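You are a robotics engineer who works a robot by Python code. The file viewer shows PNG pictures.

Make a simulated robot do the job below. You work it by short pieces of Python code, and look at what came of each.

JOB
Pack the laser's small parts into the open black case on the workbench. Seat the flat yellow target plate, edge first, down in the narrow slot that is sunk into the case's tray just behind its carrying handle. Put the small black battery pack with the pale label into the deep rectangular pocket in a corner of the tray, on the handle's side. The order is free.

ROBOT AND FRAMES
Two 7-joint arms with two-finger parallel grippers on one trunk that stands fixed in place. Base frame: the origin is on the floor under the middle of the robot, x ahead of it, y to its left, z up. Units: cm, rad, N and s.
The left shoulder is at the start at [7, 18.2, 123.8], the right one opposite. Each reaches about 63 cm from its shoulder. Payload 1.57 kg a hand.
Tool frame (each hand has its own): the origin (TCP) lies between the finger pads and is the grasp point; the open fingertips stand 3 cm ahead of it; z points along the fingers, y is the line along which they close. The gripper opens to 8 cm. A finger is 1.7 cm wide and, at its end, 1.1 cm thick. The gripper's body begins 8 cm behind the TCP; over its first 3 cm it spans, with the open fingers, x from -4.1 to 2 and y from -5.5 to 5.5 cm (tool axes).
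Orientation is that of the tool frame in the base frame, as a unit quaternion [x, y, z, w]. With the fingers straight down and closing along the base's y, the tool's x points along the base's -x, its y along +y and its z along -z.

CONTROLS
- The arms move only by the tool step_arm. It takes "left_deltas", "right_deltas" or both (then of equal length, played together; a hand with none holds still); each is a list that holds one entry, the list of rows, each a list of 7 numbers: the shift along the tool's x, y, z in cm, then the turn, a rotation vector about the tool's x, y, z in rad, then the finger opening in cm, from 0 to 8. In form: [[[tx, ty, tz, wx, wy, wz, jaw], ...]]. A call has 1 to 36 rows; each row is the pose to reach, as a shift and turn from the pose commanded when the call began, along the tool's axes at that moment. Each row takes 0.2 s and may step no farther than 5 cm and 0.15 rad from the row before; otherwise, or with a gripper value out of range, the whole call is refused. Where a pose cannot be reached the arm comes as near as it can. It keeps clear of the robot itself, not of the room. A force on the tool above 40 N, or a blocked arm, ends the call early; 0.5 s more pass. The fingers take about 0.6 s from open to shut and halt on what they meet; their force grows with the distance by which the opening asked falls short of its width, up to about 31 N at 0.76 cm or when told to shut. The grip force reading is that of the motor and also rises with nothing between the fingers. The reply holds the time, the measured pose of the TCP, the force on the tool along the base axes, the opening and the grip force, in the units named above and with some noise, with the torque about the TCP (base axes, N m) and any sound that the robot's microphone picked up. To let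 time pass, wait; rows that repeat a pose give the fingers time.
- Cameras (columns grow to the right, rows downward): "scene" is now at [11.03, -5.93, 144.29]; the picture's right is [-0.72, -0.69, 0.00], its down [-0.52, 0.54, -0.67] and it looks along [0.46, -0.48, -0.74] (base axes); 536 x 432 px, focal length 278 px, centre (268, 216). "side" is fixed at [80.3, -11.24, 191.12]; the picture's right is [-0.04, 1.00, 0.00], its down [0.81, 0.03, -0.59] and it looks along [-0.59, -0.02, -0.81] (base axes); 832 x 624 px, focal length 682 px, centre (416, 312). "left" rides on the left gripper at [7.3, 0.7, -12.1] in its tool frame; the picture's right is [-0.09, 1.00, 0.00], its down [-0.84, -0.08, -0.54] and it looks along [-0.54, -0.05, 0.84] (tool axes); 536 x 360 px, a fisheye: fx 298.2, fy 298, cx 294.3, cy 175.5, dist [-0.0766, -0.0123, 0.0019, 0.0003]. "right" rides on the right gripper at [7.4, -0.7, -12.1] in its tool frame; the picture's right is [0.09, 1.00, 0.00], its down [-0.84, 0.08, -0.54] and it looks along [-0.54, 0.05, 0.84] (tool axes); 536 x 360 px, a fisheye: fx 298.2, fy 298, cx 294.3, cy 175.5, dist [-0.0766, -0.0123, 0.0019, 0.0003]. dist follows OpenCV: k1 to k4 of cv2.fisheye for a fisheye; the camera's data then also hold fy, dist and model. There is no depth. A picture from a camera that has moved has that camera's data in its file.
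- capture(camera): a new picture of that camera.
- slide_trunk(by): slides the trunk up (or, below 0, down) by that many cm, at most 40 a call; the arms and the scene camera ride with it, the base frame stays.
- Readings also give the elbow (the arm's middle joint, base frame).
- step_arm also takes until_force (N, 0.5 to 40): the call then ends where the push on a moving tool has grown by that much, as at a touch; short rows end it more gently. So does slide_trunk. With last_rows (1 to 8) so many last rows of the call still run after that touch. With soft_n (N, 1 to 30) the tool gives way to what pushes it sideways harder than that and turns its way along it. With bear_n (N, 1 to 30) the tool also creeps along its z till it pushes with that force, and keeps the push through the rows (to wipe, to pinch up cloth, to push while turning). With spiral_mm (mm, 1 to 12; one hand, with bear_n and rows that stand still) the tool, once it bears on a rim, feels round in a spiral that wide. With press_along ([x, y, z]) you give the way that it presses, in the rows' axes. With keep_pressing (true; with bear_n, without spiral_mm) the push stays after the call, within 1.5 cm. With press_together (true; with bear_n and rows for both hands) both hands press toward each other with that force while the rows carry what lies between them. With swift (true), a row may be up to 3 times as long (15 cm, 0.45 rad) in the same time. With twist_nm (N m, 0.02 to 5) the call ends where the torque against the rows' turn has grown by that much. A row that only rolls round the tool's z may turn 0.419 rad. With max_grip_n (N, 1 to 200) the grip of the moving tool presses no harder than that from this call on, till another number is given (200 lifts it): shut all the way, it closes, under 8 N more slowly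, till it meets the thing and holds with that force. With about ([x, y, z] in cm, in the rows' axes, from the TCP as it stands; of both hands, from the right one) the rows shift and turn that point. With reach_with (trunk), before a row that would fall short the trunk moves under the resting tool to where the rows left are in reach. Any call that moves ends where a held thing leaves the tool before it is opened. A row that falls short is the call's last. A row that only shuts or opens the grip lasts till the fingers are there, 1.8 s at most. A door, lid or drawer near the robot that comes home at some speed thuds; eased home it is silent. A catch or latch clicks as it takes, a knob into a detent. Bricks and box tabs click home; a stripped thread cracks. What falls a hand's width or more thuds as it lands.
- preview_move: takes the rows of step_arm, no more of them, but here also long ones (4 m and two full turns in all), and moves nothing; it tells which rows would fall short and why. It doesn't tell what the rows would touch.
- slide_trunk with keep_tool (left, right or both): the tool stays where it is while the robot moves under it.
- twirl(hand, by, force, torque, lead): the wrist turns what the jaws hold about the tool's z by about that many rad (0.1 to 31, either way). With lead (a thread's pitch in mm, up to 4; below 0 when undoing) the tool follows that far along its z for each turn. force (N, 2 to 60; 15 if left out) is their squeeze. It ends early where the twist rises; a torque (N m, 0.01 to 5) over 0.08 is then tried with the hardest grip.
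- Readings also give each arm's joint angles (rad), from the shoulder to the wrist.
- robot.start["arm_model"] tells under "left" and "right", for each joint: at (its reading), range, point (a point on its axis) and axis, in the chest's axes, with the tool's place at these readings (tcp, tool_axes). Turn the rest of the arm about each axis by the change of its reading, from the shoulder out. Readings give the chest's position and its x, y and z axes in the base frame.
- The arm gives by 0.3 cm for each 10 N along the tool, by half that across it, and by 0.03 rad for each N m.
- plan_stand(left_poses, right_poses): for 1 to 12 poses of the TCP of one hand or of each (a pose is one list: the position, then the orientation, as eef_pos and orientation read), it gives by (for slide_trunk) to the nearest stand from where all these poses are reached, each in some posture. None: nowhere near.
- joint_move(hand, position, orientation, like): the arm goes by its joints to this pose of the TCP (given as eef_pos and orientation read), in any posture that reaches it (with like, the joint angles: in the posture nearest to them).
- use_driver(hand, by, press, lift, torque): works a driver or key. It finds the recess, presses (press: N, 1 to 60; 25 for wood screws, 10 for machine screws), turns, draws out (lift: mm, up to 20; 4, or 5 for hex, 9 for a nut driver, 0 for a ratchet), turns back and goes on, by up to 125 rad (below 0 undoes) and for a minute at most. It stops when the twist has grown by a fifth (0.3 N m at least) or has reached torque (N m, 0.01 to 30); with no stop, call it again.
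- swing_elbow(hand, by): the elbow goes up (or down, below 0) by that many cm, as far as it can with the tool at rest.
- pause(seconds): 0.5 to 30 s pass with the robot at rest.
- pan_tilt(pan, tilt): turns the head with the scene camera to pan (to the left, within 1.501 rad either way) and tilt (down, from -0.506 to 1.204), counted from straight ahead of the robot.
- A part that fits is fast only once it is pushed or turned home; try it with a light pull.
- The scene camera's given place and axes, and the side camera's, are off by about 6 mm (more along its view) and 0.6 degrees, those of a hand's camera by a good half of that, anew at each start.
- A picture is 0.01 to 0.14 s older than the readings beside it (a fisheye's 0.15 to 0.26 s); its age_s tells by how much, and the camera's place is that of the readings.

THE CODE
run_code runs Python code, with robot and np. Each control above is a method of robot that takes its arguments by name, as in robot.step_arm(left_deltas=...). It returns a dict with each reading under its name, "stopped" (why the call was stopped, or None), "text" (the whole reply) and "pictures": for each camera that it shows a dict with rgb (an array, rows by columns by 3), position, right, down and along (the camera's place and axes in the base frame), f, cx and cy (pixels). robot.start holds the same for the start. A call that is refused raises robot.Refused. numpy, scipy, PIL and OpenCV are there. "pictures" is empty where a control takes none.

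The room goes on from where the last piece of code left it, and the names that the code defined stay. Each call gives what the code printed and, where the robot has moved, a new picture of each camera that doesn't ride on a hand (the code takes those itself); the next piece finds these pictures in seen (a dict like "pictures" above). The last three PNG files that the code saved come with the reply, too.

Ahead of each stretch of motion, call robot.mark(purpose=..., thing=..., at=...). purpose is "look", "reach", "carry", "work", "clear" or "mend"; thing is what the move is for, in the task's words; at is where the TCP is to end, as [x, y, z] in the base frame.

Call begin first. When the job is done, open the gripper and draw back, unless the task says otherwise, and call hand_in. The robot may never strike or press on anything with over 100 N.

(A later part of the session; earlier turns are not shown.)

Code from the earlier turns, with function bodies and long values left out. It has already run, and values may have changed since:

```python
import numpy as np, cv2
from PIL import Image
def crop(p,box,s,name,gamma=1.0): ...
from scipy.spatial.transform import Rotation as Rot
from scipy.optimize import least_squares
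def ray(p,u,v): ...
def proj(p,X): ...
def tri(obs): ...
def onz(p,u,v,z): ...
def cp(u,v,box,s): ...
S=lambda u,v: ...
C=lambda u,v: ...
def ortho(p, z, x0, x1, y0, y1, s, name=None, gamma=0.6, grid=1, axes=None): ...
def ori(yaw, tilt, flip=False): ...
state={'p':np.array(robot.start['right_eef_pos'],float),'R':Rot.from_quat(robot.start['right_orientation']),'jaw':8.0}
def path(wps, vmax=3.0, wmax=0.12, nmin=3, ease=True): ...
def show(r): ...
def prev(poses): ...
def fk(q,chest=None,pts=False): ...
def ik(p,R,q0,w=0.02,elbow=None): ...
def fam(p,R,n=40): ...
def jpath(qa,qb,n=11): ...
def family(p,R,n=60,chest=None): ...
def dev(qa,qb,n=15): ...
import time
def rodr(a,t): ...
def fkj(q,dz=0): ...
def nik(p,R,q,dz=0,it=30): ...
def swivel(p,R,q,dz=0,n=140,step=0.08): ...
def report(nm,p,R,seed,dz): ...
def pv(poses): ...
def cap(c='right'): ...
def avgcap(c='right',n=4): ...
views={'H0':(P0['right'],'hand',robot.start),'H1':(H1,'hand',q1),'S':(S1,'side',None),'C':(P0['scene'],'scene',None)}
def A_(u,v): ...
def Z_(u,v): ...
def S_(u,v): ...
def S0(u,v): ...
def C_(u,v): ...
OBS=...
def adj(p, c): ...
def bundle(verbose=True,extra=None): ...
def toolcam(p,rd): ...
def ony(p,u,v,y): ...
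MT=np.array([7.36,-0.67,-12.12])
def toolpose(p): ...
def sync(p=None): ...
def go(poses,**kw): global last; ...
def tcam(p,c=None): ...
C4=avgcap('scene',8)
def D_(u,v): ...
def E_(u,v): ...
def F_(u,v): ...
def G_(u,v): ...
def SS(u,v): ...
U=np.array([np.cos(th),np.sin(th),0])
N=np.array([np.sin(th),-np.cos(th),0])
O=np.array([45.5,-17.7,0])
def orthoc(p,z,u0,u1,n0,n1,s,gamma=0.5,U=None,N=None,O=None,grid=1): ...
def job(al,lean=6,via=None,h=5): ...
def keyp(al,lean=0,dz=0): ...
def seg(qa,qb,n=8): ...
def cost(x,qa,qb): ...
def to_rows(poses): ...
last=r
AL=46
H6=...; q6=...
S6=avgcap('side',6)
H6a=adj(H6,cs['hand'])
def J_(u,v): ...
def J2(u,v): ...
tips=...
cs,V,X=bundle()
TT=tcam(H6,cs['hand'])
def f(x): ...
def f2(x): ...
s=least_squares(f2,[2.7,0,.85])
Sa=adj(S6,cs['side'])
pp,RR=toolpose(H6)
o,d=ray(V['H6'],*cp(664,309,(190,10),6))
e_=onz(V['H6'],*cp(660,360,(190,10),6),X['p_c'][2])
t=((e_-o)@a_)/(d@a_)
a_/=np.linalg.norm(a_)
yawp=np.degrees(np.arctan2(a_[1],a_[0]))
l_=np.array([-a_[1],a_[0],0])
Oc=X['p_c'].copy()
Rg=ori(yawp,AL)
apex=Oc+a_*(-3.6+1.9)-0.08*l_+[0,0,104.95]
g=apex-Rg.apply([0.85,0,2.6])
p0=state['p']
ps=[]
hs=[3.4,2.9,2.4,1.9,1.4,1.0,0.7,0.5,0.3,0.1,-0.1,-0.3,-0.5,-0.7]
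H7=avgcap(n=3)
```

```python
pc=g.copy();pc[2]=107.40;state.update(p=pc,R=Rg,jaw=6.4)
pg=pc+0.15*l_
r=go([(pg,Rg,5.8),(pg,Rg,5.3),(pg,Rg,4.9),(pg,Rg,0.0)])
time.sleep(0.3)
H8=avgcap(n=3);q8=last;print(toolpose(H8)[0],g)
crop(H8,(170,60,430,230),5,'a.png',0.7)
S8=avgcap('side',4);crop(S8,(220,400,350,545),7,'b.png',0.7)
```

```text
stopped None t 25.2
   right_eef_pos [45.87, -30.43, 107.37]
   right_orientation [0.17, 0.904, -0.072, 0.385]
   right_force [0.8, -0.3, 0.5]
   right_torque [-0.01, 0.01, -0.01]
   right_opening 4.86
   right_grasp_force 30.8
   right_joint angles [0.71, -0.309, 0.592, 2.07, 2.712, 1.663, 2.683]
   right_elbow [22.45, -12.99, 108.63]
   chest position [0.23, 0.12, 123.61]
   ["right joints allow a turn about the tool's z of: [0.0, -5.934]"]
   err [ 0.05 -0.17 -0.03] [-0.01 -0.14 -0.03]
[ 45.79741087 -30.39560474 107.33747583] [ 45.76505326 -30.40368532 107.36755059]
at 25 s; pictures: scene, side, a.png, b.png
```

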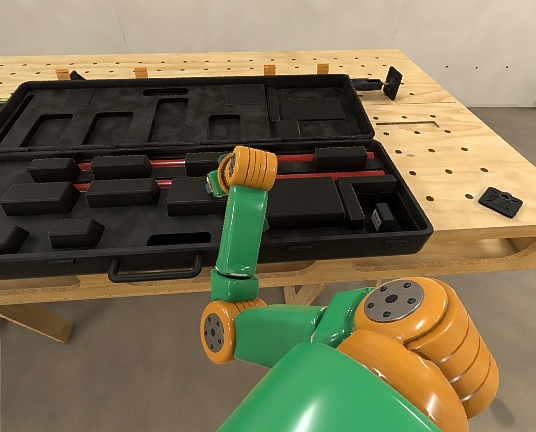

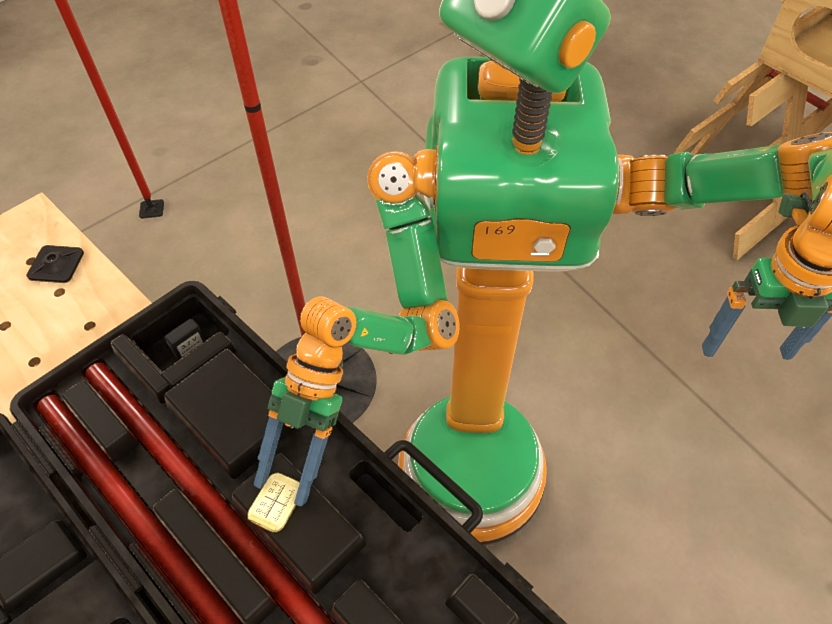

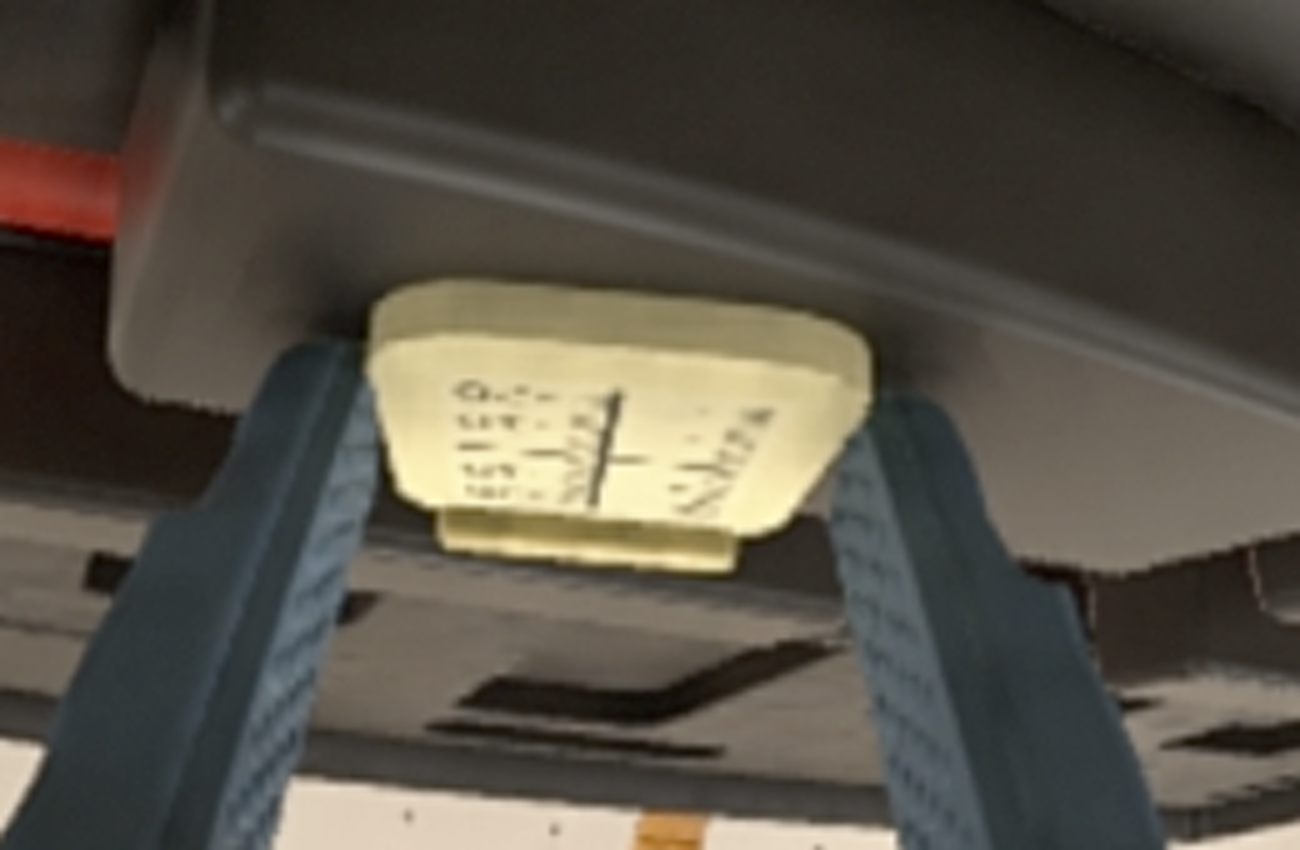

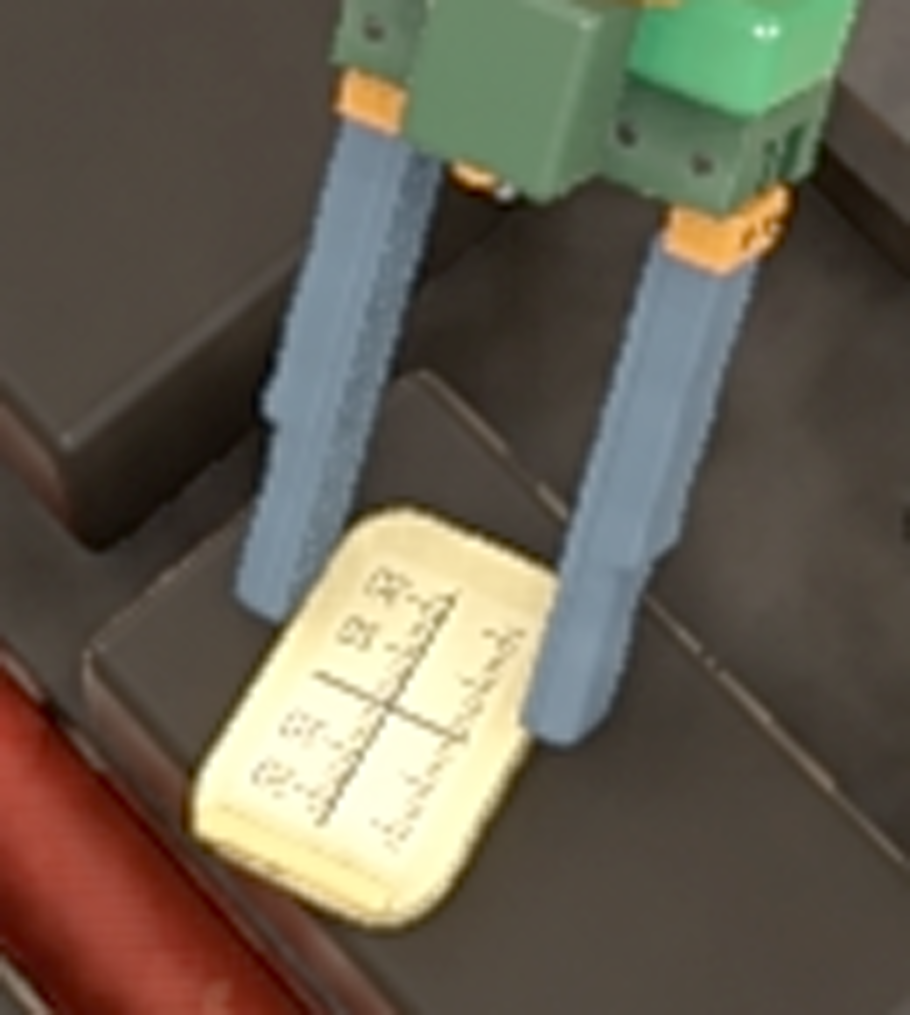

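```python
robot.mark(purpose="carry",thing="yellow target plate",at=[44.3,-16.4,103.5])
r=robot.slide_trunk(by=6.0);last=r;show(r)
state['p']=state['p']+[0,0,6.0]
time.sleep(0.3)
H9=avgcap(n=3);q9=last;print(toolpose(H9)[0],state['p'])
crop(H9,(170,60,430,230),5,'a.png',0.7)
```

```text
stopped None t 26.5
   right_eef_pos [45.85, -30.41, 113.36]
   right_orientation [0.169, 0.904, -0.072, 0.385]
   right_force [-0.1, -0.9, -0.9]
   right_torque [0.04, 0.04, -0.01]
   right_opening 4.86
   right_grasp_force 30.4
   right_joint angles [0.702, -0.309, 0.588, 2.072, 2.717, 1.662, 2.686]
   right_elbow [22.21, -12.94, 114.39]
   chest position [0.36, 0.06, 129.84]
   []
[ 45.81215089 -30.29742391 113.4079676 ] [ 45.81943533 -30.26389051 113.4       ]
at 27 s; pictures: scene, side, a.png
```

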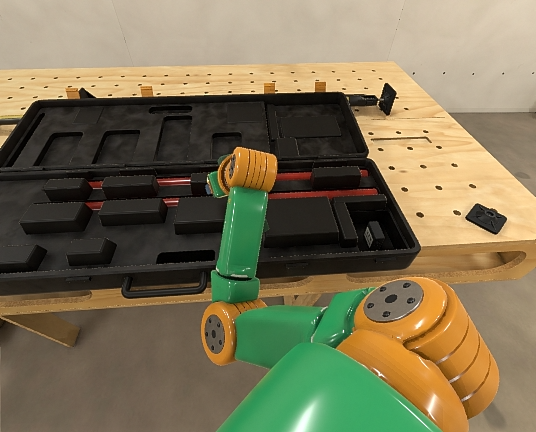

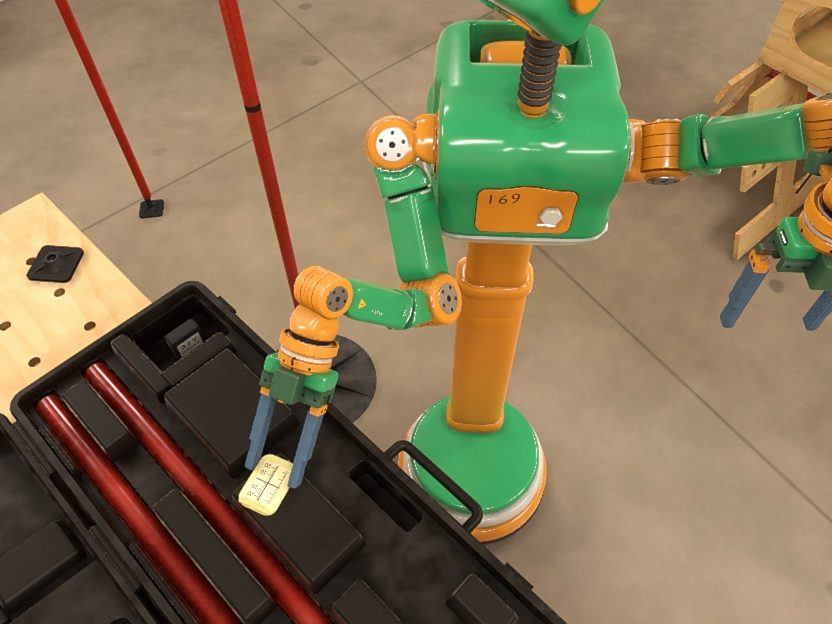

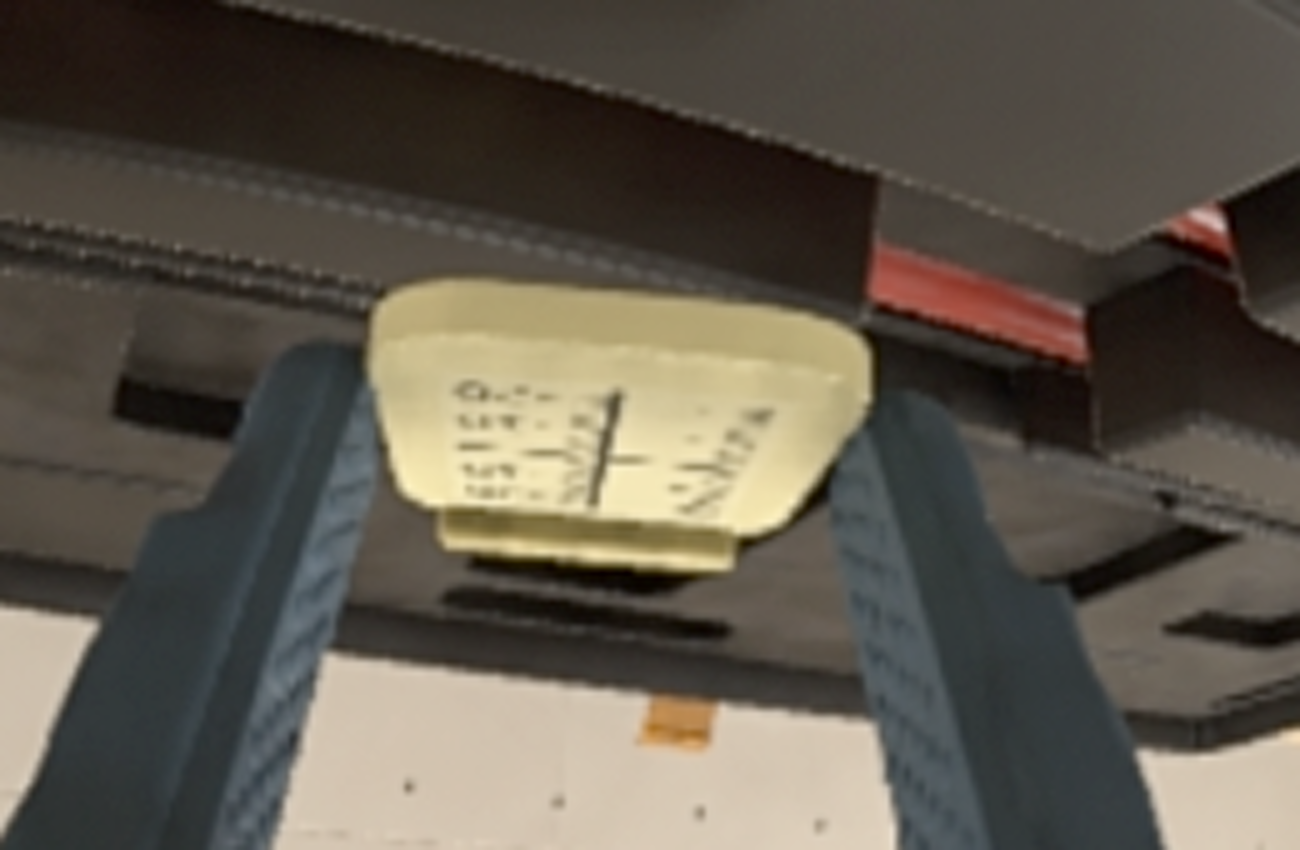

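```python
S9=avgcap('side',4)
ims=[orthoc(p,101.3,-8,8,-5,3,40) for p in [adj(S9,cs['side']),adj(C4,cs['scene']),V['H0'],V['H1'],V['H3'],V['H6']]]
Image.fromarray(np.vstack([np.hstack(ims[i:i+2]) for i in (0,2,4)])).save('a.png')
p8,R8=toolpose(H8)
# plate frame in tool axes: origin at centre of back face, a toward the foot, l across, n out of the printed face
Pc=R8.inv().apply(Oc+[0,0,104.97]-p8);Pa=R8.inv().apply(a_);Pn=R8.inv().apply([0,0,1]);Pl=np.cross(Pn,Pa)
print(Pc.round(2),Pa.round(3),Pn.round(3))
def ppts():
    L=[]
    for s_a in (-3.6,3.6):
        for s_l in (-2.5,2.5):
            for h in (0,0.6): L.append(Pc+s_a*Pa+s_l*Pl+h*Pn)
    for s_l in (-2,2): L.append(Pc+3.6*Pa+s_l*Pl+1.1*Pn)
    return np.array(L)
T9=tcam(H9)
for nm,t in [('c',Pc+0.58*Pn),('near',Pc+0.58*Pn-2.42*Pa),('far',Pc+0.58*Pn+2.38*Pa)]: print(nm,((proj(T9,t)-[170,60]+.5)*5).round(0))
```

```text
[-0.34  0.06  3.77] [-0.694 -0.001  0.72 ] [-0.72  -0.001 -0.694]
c [603. 466.]
near [617. 400.]
far [593. 516.]
at 27 s; pictures: a.png
```

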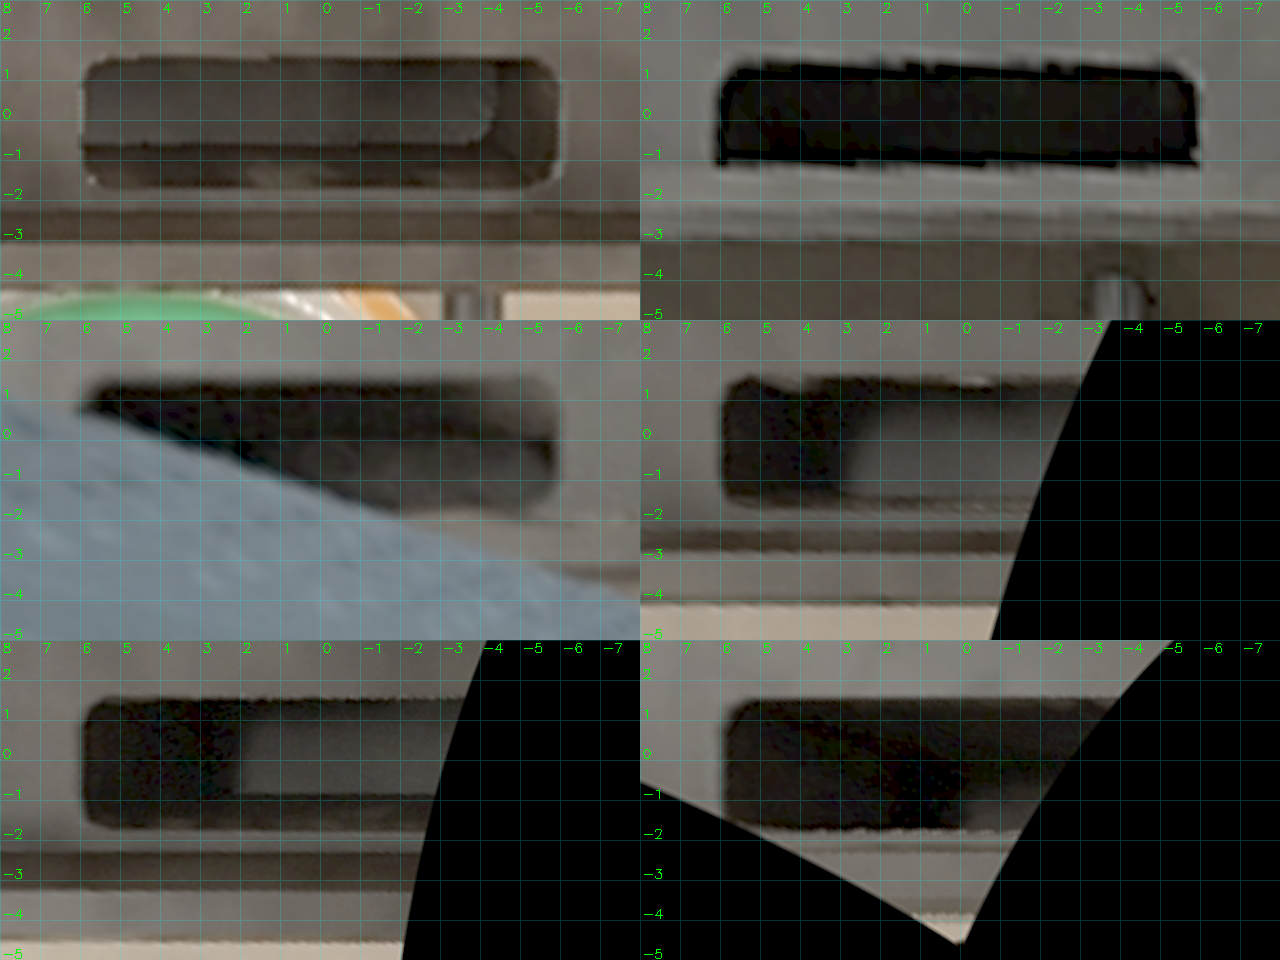

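```python
LAM=3.5;ZF=96.7
def slotpose(lam=LAM,nb=1.2,u=0.0):
    Rs=ori(-41.7,90-AL-lam,True)
    foot=O+u*U+(nb-(101.3-ZF)*np.tan(np.radians(lam)))*N+[0,0,ZF]
    return foot-Rs.apply(Pc+3.6*Pa),Rs
ss,Rs=slotpose();print(ss,Rs.apply(Pa).round(3),Rs.apply(Pn).round(3))
def cu(P): P=np.atleast_2d(P);return np.stack([(P-O)@U,(P-O)@N,P[:,2]],1)
print(cu(ss+Rs.apply(ppts())).round(2))
edge=cu(ss+Rs.apply(np.array([[-.9,0,z] for z in np.linspace(2.8,-8,55)])))
print('finger-rim clearance',np.min(np.hypot(edge[:,1]+2.6,edge[:,2]-103.2)).round(2),'edge z at rim',np.interp(2.6,-edge[:,1],edge[:,2]).round(2),'tip',edge[0].round(2))
print('body corner',cu(ss+Rs.apply([-4.1,0,-8])).round(1))
axis=-Rs.apply(Pa)
above=ss+axis*6.0
Rg_now=state['R']
def rollR(yaw,tilt,roll): return ori(yaw,tilt)*Rot.from_rotvec([0,0,-np.radians(roll)])
p0=state['p']
wps=[(np.array([45.3,-27,114.0]),rollR(-26,46,45),0),(np.array([44.8,-22.5,114.0]),rollR(-32,46,95),0),(np.array([44.3,-18.3,112.3]),rollR(-38,44,145),0),(above,Rs,0)]
ps=path(wps,vmax=2.5,wmax=0.135);print(len(ps))
hand=np.array([[x,y,z] for x in(-4.1,2) for y in(-5.5,5.5) for z in(-8,-11)]+[[x,y,3] for x in(-.9,.9) for y in(-3.6,3.6)]+[MT+[2.5,0,0],MT+[0,0,2]])
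for p,R,j in ps[::2]+[ps[-1]]:
    P=cu(p+R.apply(ppts()));Hh=cu(p+R.apply(hand))
    print(p.round(1),'plate low',P[P[:,2].argmin()].round(1),'hand low',Hh[Hh[:,2].argmin()].round(1))
print(pv(ps+[(ss,Rs,0),(ss-axis*0.6,Rs,0),(ss+[0,0,5]-N*1.5,ori(-41.7,45,True),6.4)])['text'])
```

```text
[ 44.75464172 -16.95733707 103.38310893] [-0.045  0.04  -0.998] [-0.745  0.665  0.06 ]
[[  2.5    1.35 103.89]
 [  2.5    0.75 103.92]
 [ -2.5    1.35 103.89]
 [ -2.5    0.75 103.92]
 [  2.5    0.92  96.7 ]
 [  2.5    0.32  96.74]
 [ -2.5    0.92  96.7 ]
 [ -2.5    0.32  96.73]
 [  2.    -0.18  96.77]
 [ -2.    -0.18  96.77]]
finger-rim clearance 0.4 edge z at rim 103.81 tip [6.0000e-02 8.0000e-02 1.0067e+02]
body corner [[ 1.000e-01 -9.400e+00  1.068e+02]]
24
[ 45.8 -30.1 113.5] plate low [ -4.3  13.6 111. ] hand low [ -5.2   8.6 110.6]
[ 45.6 -29.2 113.7] plate low [ -3.5  12.3 110.7] hand low [ -5.2   7.5 110.3]
[ 45.4 -28.  113.9] plate low [ -2.6  10.8 110.2] hand low [ -5.2   6.3 109.9]
[ 45.3 -26.7 114. ] plate low [ -2.    9.2 109.5] hand low [ -5.3   5.2 109.5]
[ 45.1 -25.2 114. ] plate low [ -1.5   7.5 108.7] hand low [ -5.3   4.1 109.3]
[ 44.9 -23.7 114. ] plate low [ -1.1   5.9 108. ] hand low [ -5.3   3.2 109.3]
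[ 44.8 -22.2 114. ] plate low [ -1.    4.5 107.5] hand low [ -3.6   2.  109.3]
[ 44.6 -20.6 113.7] plate low [ -1.    3.  106.7] hand low [ -3.5   0.9 109. ]
[ 44.4 -19.2 113. ] plate low [ -1.2   1.8 105.8] hand low [ -3.5   0.  108.5]
[ 44.3 -18.2 112.2] plate low [ -1.7   1.1 105. ] hand low [ -3.7  -0.3 108.1]
[ 44.5 -17.6 111. ] plate low [ -2.1   0.9 103.9] hand low [-3.700e+00 -1.000e-01  1.075e+02]
[ 44.9 -17.2 109.7] plate low [ -2.4   1.2 102.9] hand low [ -3.6   0.4 106.7]
[ 45.  -17.2 109.4] plate low [ -2.5   1.3 102.7] hand low [  3.7   0.6 106.5]
every row is in reach
at 27 s; pictures: scene, side
```

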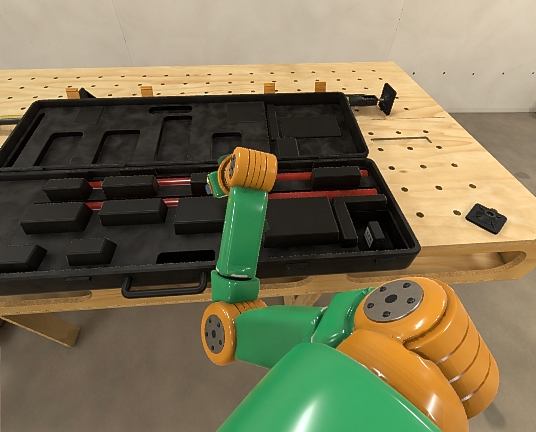

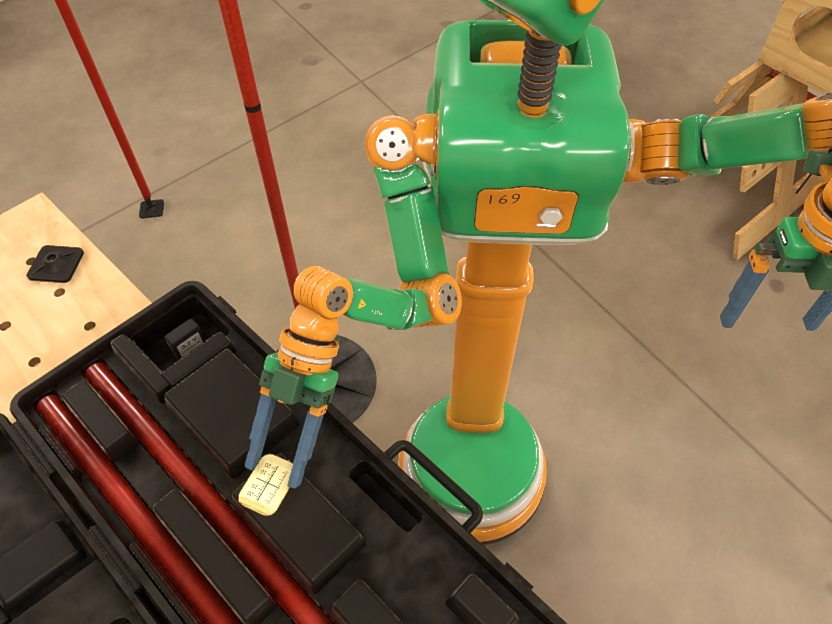

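```python
above=ss+[0,0,6.0]-0.35*N
wps=[(np.array([45.3,-27,113.6]),rollR(-26,46,45),0),(np.array([44.8,-22.5,113.4]),rollR(-32,46,95),0),(np.array([44.4,-18.3,111.9]),rollR(-38,44,145),0),(above,Rs,0)]
ps=path(wps,vmax=2.5,wmax=0.135)
t=pv(ps+[(ss,Rs,0)])['text'];print(t)
if t.startswith('every'):
    robot.mark(purpose="carry",thing="yellow target plate",at=[float(v) for v in ss.round(1)])
    r=go(ps)
    time.sleep(0.3)
    H10=avgcap(n=4);q10=last;print(toolpose(H10)[0],state['p'])
    crop(H10,(0,0,536,360),2.2,'a.png',0.6)
    S10=avgcap('side',4);crop(S10,(310,400,470,560),6,'b.png',0.6)
```

```text
every row is in reach
stopped None t 31.6
   right_eef_pos [44.58, -16.94, 109.33]
   right_orientation [0.876, -0.335, 0.324, 0.123]
   right_force [0.2, -0.7, -0.3]
   right_torque [0.03, -0.01, -0.01]
   right_opening 4.86
   right_grasp_force 30.0
   right_joint angles [0.517, -0.211, -0.295, 1.826, 2.456, 1.901, 0.693]
   right_elbow [19.22, -13.16, 112.11]
   chest position [0.42, 0.19, 129.7]
   ["right joints allow a turn about the tool's z of: [0.0, -3.665]"]
   err [ 0.09 -0.22 -0.05] [ 0.03 -0.11 -0.12]
[ 44.66571045 -16.79330684 109.42826788] [ 44.49331836 -16.72450645 109.38310893]
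at 32 s; pictures: scene, side, a.png, b.png
```

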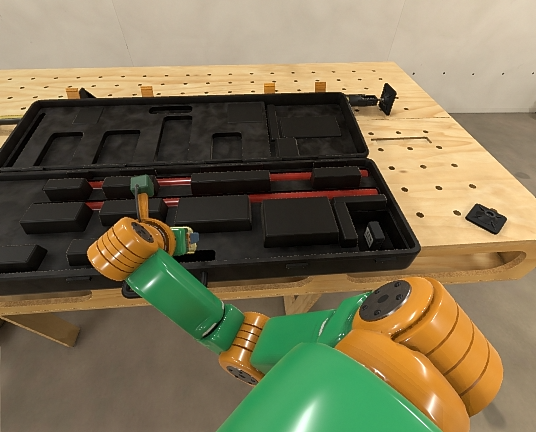

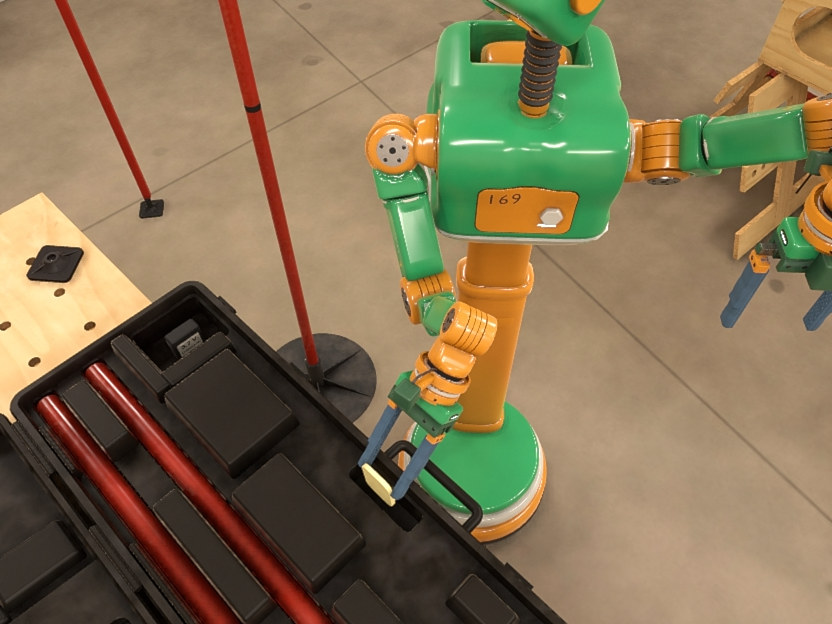

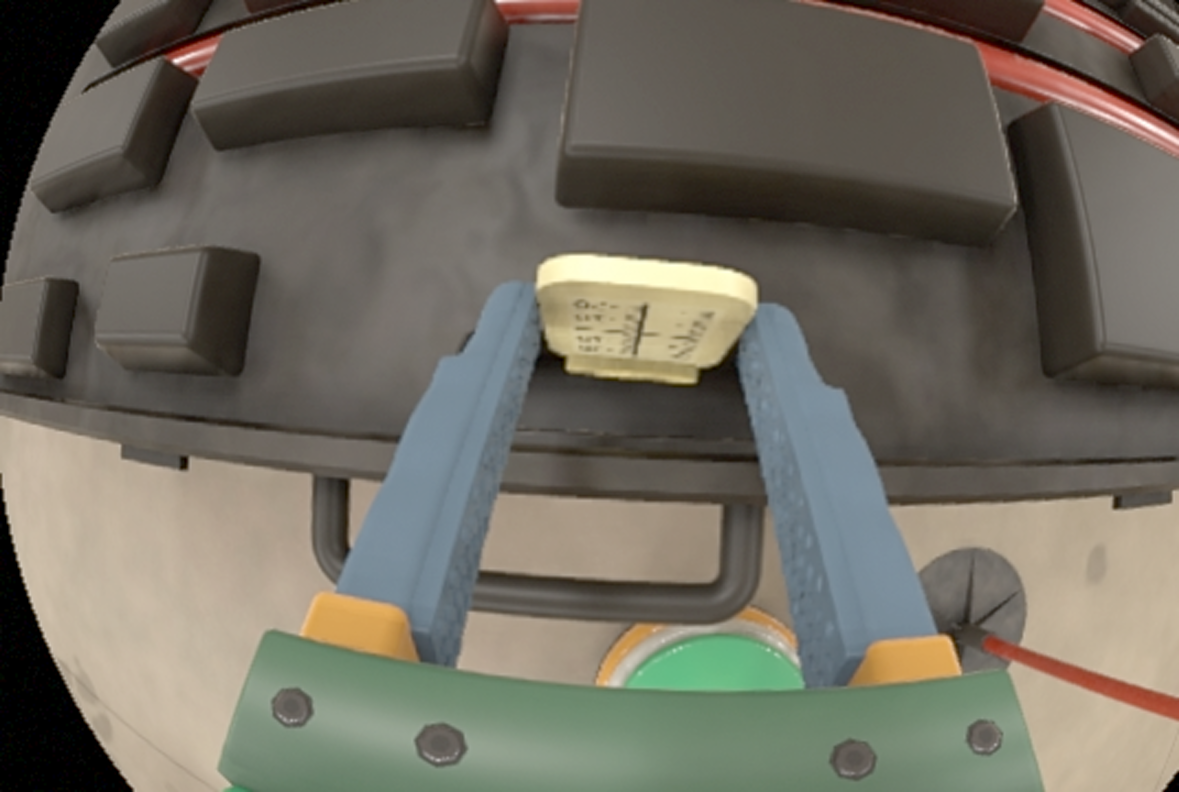

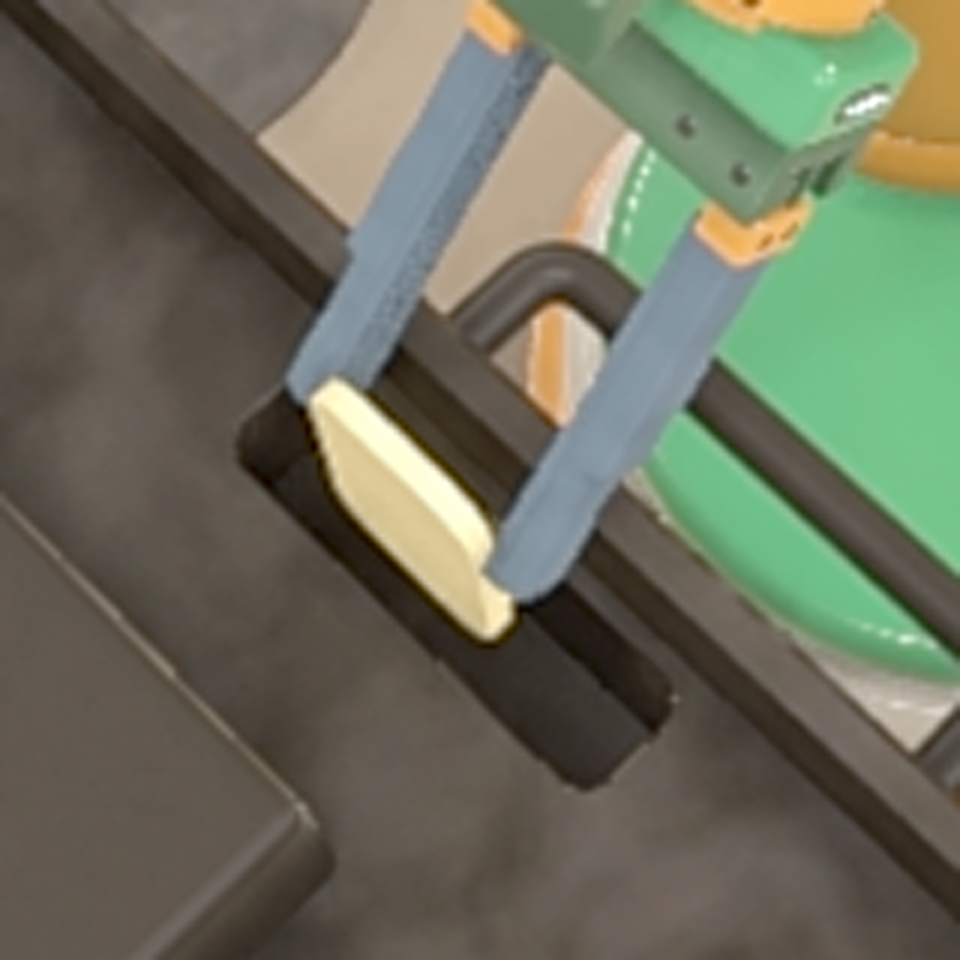

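```python
def overlay(p,box,s,lines,name,gamma=0.6):
    crop(p,box,s,name,gamma);im=np.array(Image.open(name))
    for P,c in lines:
        P=np.array(P);Pd=np.vstack([np.linspace(a,b,12) for a,b in zip(P[:-1],P[1:])])
        uv=(proj(p,Pd)-box[:2]+.5)*s
        cv2.polylines(im,[uv.round().astype(np.int32)],False,c,1,cv2.LINE_AA)
    Image.fromarray(im).save(name)
def W_(u,n,z): return O+u*U+n*N+[0,0,z]
slotl=[W_(u,n,101.3) for u,n in [(-5.9,-1.72),(5.95,-1.72),(5.95,1.53),(-5.9,1.53),(-5.9,-1.72)]]
slotf=[W_(u,n,ZF) for u,n in [(-5.9,-1.72),(5.95,-1.72),(5.95,1.53),(-5.9,1.53),(-5.9,-1.72)]]
rim=[W_(u,n,103.2) for u,n in [(-10,-2.6),(10,-2.6),(10,-3.75),(-10,-3.75)]]
pp,RR=toolpose(H10)
back=[pp+RR.apply(Pc+a*Pa+b*Pl) for a,b in [(-3.6,-2.5),(-3.6,2.5),(3.6,2.5),(3.6,-2.5),(-3.6,-2.5)]]
lip=[pp+RR.apply(Pc+3.6*Pa+b*Pl+1.05*Pn) for b in (-2,2)]
L=[(slotl,(0,255,0)),(slotf,(0,128,255)),(rim,(255,0,255)),(back,(255,0,0)),(lip,(255,0,0))]
overlay(adj(H10,cs['hand']),(170,80,420,250),5,L,'a.png')
overlay(adj(S10,cs['side']),(330,440,440,550),9,L,'b.png')
print(cu(np.array(back)).round(2))
```

```text
[[  2.56   1.18 109.95]
 [ -2.44   1.17 109.93]
 [ -2.41   0.76 102.74]
 [  2.59   0.77 102.76]
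 [  2.56   1.18 109.95]]
at 32 s; pictures: a.png, b.png
```

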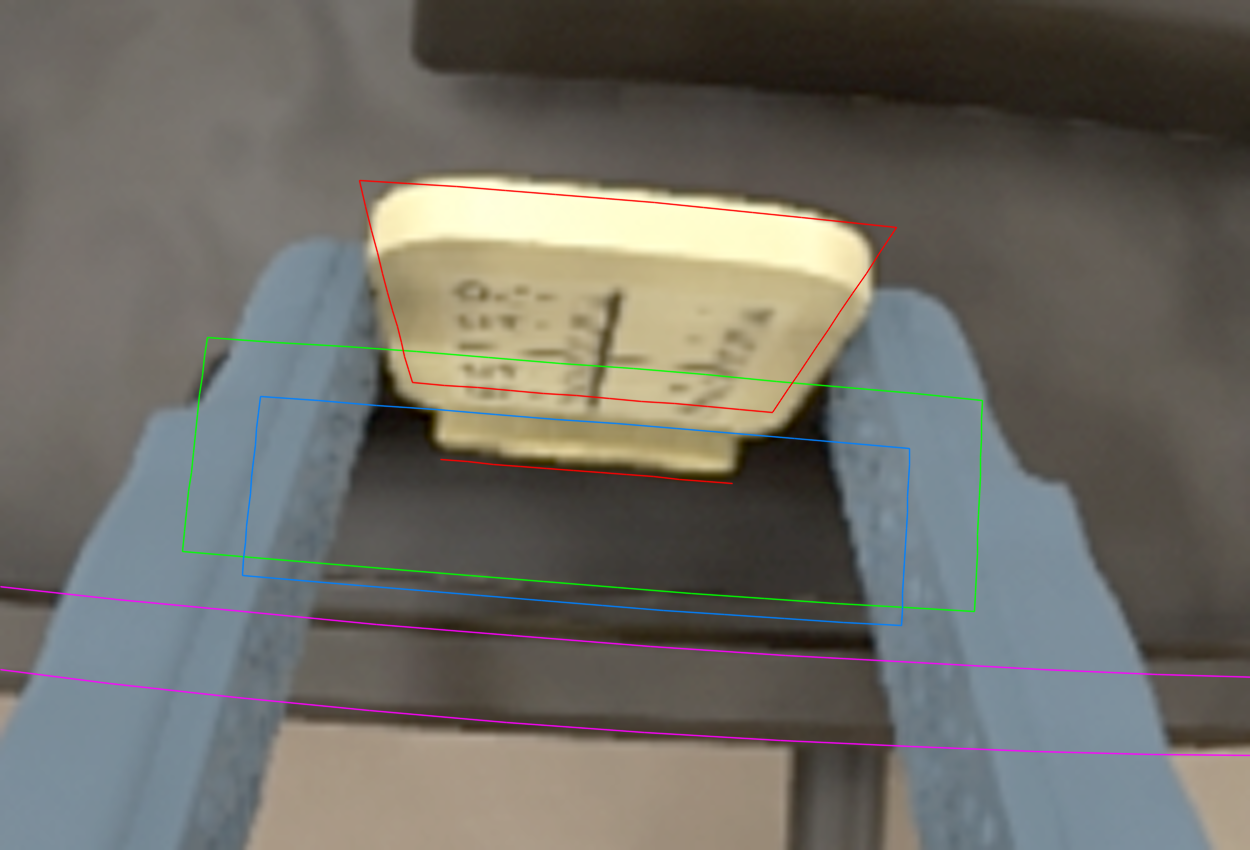

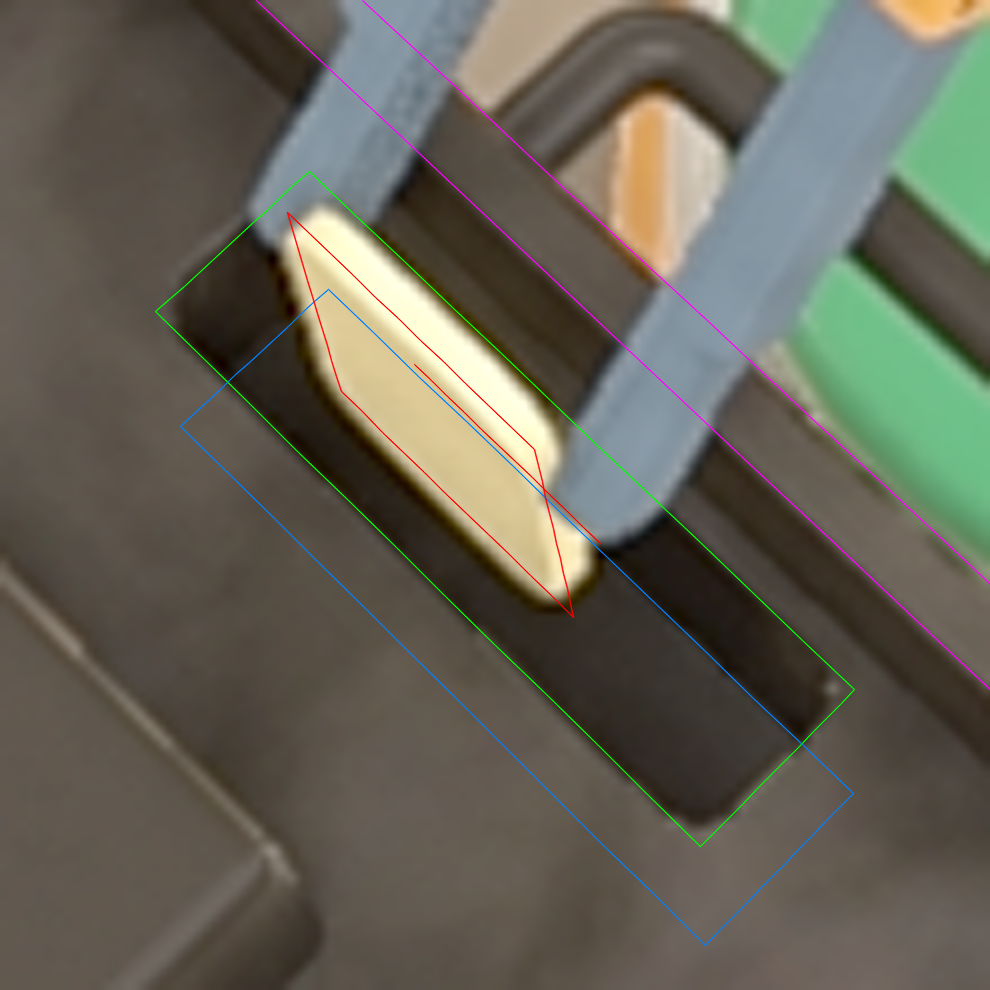

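```python
p0=state['p']
ds=list(np.arange(0.5,5.01,0.5))+[5.3,5.55,5.75,5.95,6.15,6.35,6.55,6.75]
ps=[(p0+[0,0,-d]+0.1*N*min(1,d/5),Rs,0) for d in ds]
t=pv(ps)['text'];print(t)
if t.startswith('every'):
    r=go(ps,until_force=2.5)
    time.sleep(0.3)
    H11=avgcap(n=4);q11=last;pp,RR=toolpose(H11);print(pp,ss)
    back=[pp+RR.apply(Pc+a*Pa+b*Pl) for a,b in [(-3.6,-2.5),(-3.6,2.5),(3.6,2.5),(3.6,-2.5),(-3.6,-2.5)]]
    print(cu(np.array(back)).round(2))
    crop(H11,(150,70,440,290),4.5,'a.png',0.6)
    S11=avgcap('side',4);crop(S11,(330,440,440,550),9,'b.png',0.6)
```

```text
every row is in reach
STATE FROM MEASURED
stopped stopped in row 17 (right hand): the force on the tool changed by as much as was asked; the commanded pose now lies on the row's line, as far along as the tool got t 35.6
   right_eef_pos [44.67, -16.95, 103.22]
   right_orientation [0.876, -0.335, 0.325, 0.123]
   right_force [0.8, -0.7, -0.4]
   right_torque [-0.02, 0.0, 0.01]
   right_opening 4.86
   right_grasp_force 30.1
   right_joint angles [0.372, -0.171, -0.305, 1.716, 2.491, 1.688, 0.845]
   right_elbow [16.9, -13.99, 110.58]
   chest position [0.43, 0.17, 129.73]
   ["right joints allow a turn about the tool's z of: [0.0, -4.189]", "stopped in row 17 (right hand): the force on the tool changed by as much as was asked; the commanded pose now lies on the row's line, as far along as the tool got"]
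   err [ 0.1  -0.16  0.59] [-0.01 -0.21 -0.11]
[ 44.8194225  -16.75516191 103.24556285] [ 44.75464172 -16.95733707 103.38310893]
[[  2.68   1.28 103.77]
 [ -2.32   1.25 103.74]
 [ -2.27   0.84  96.55]
 [  2.73   0.86  96.58]
 [  2.68   1.28 103.77]]
at 36 s; pictures: scene, side, a.png, b.png
```

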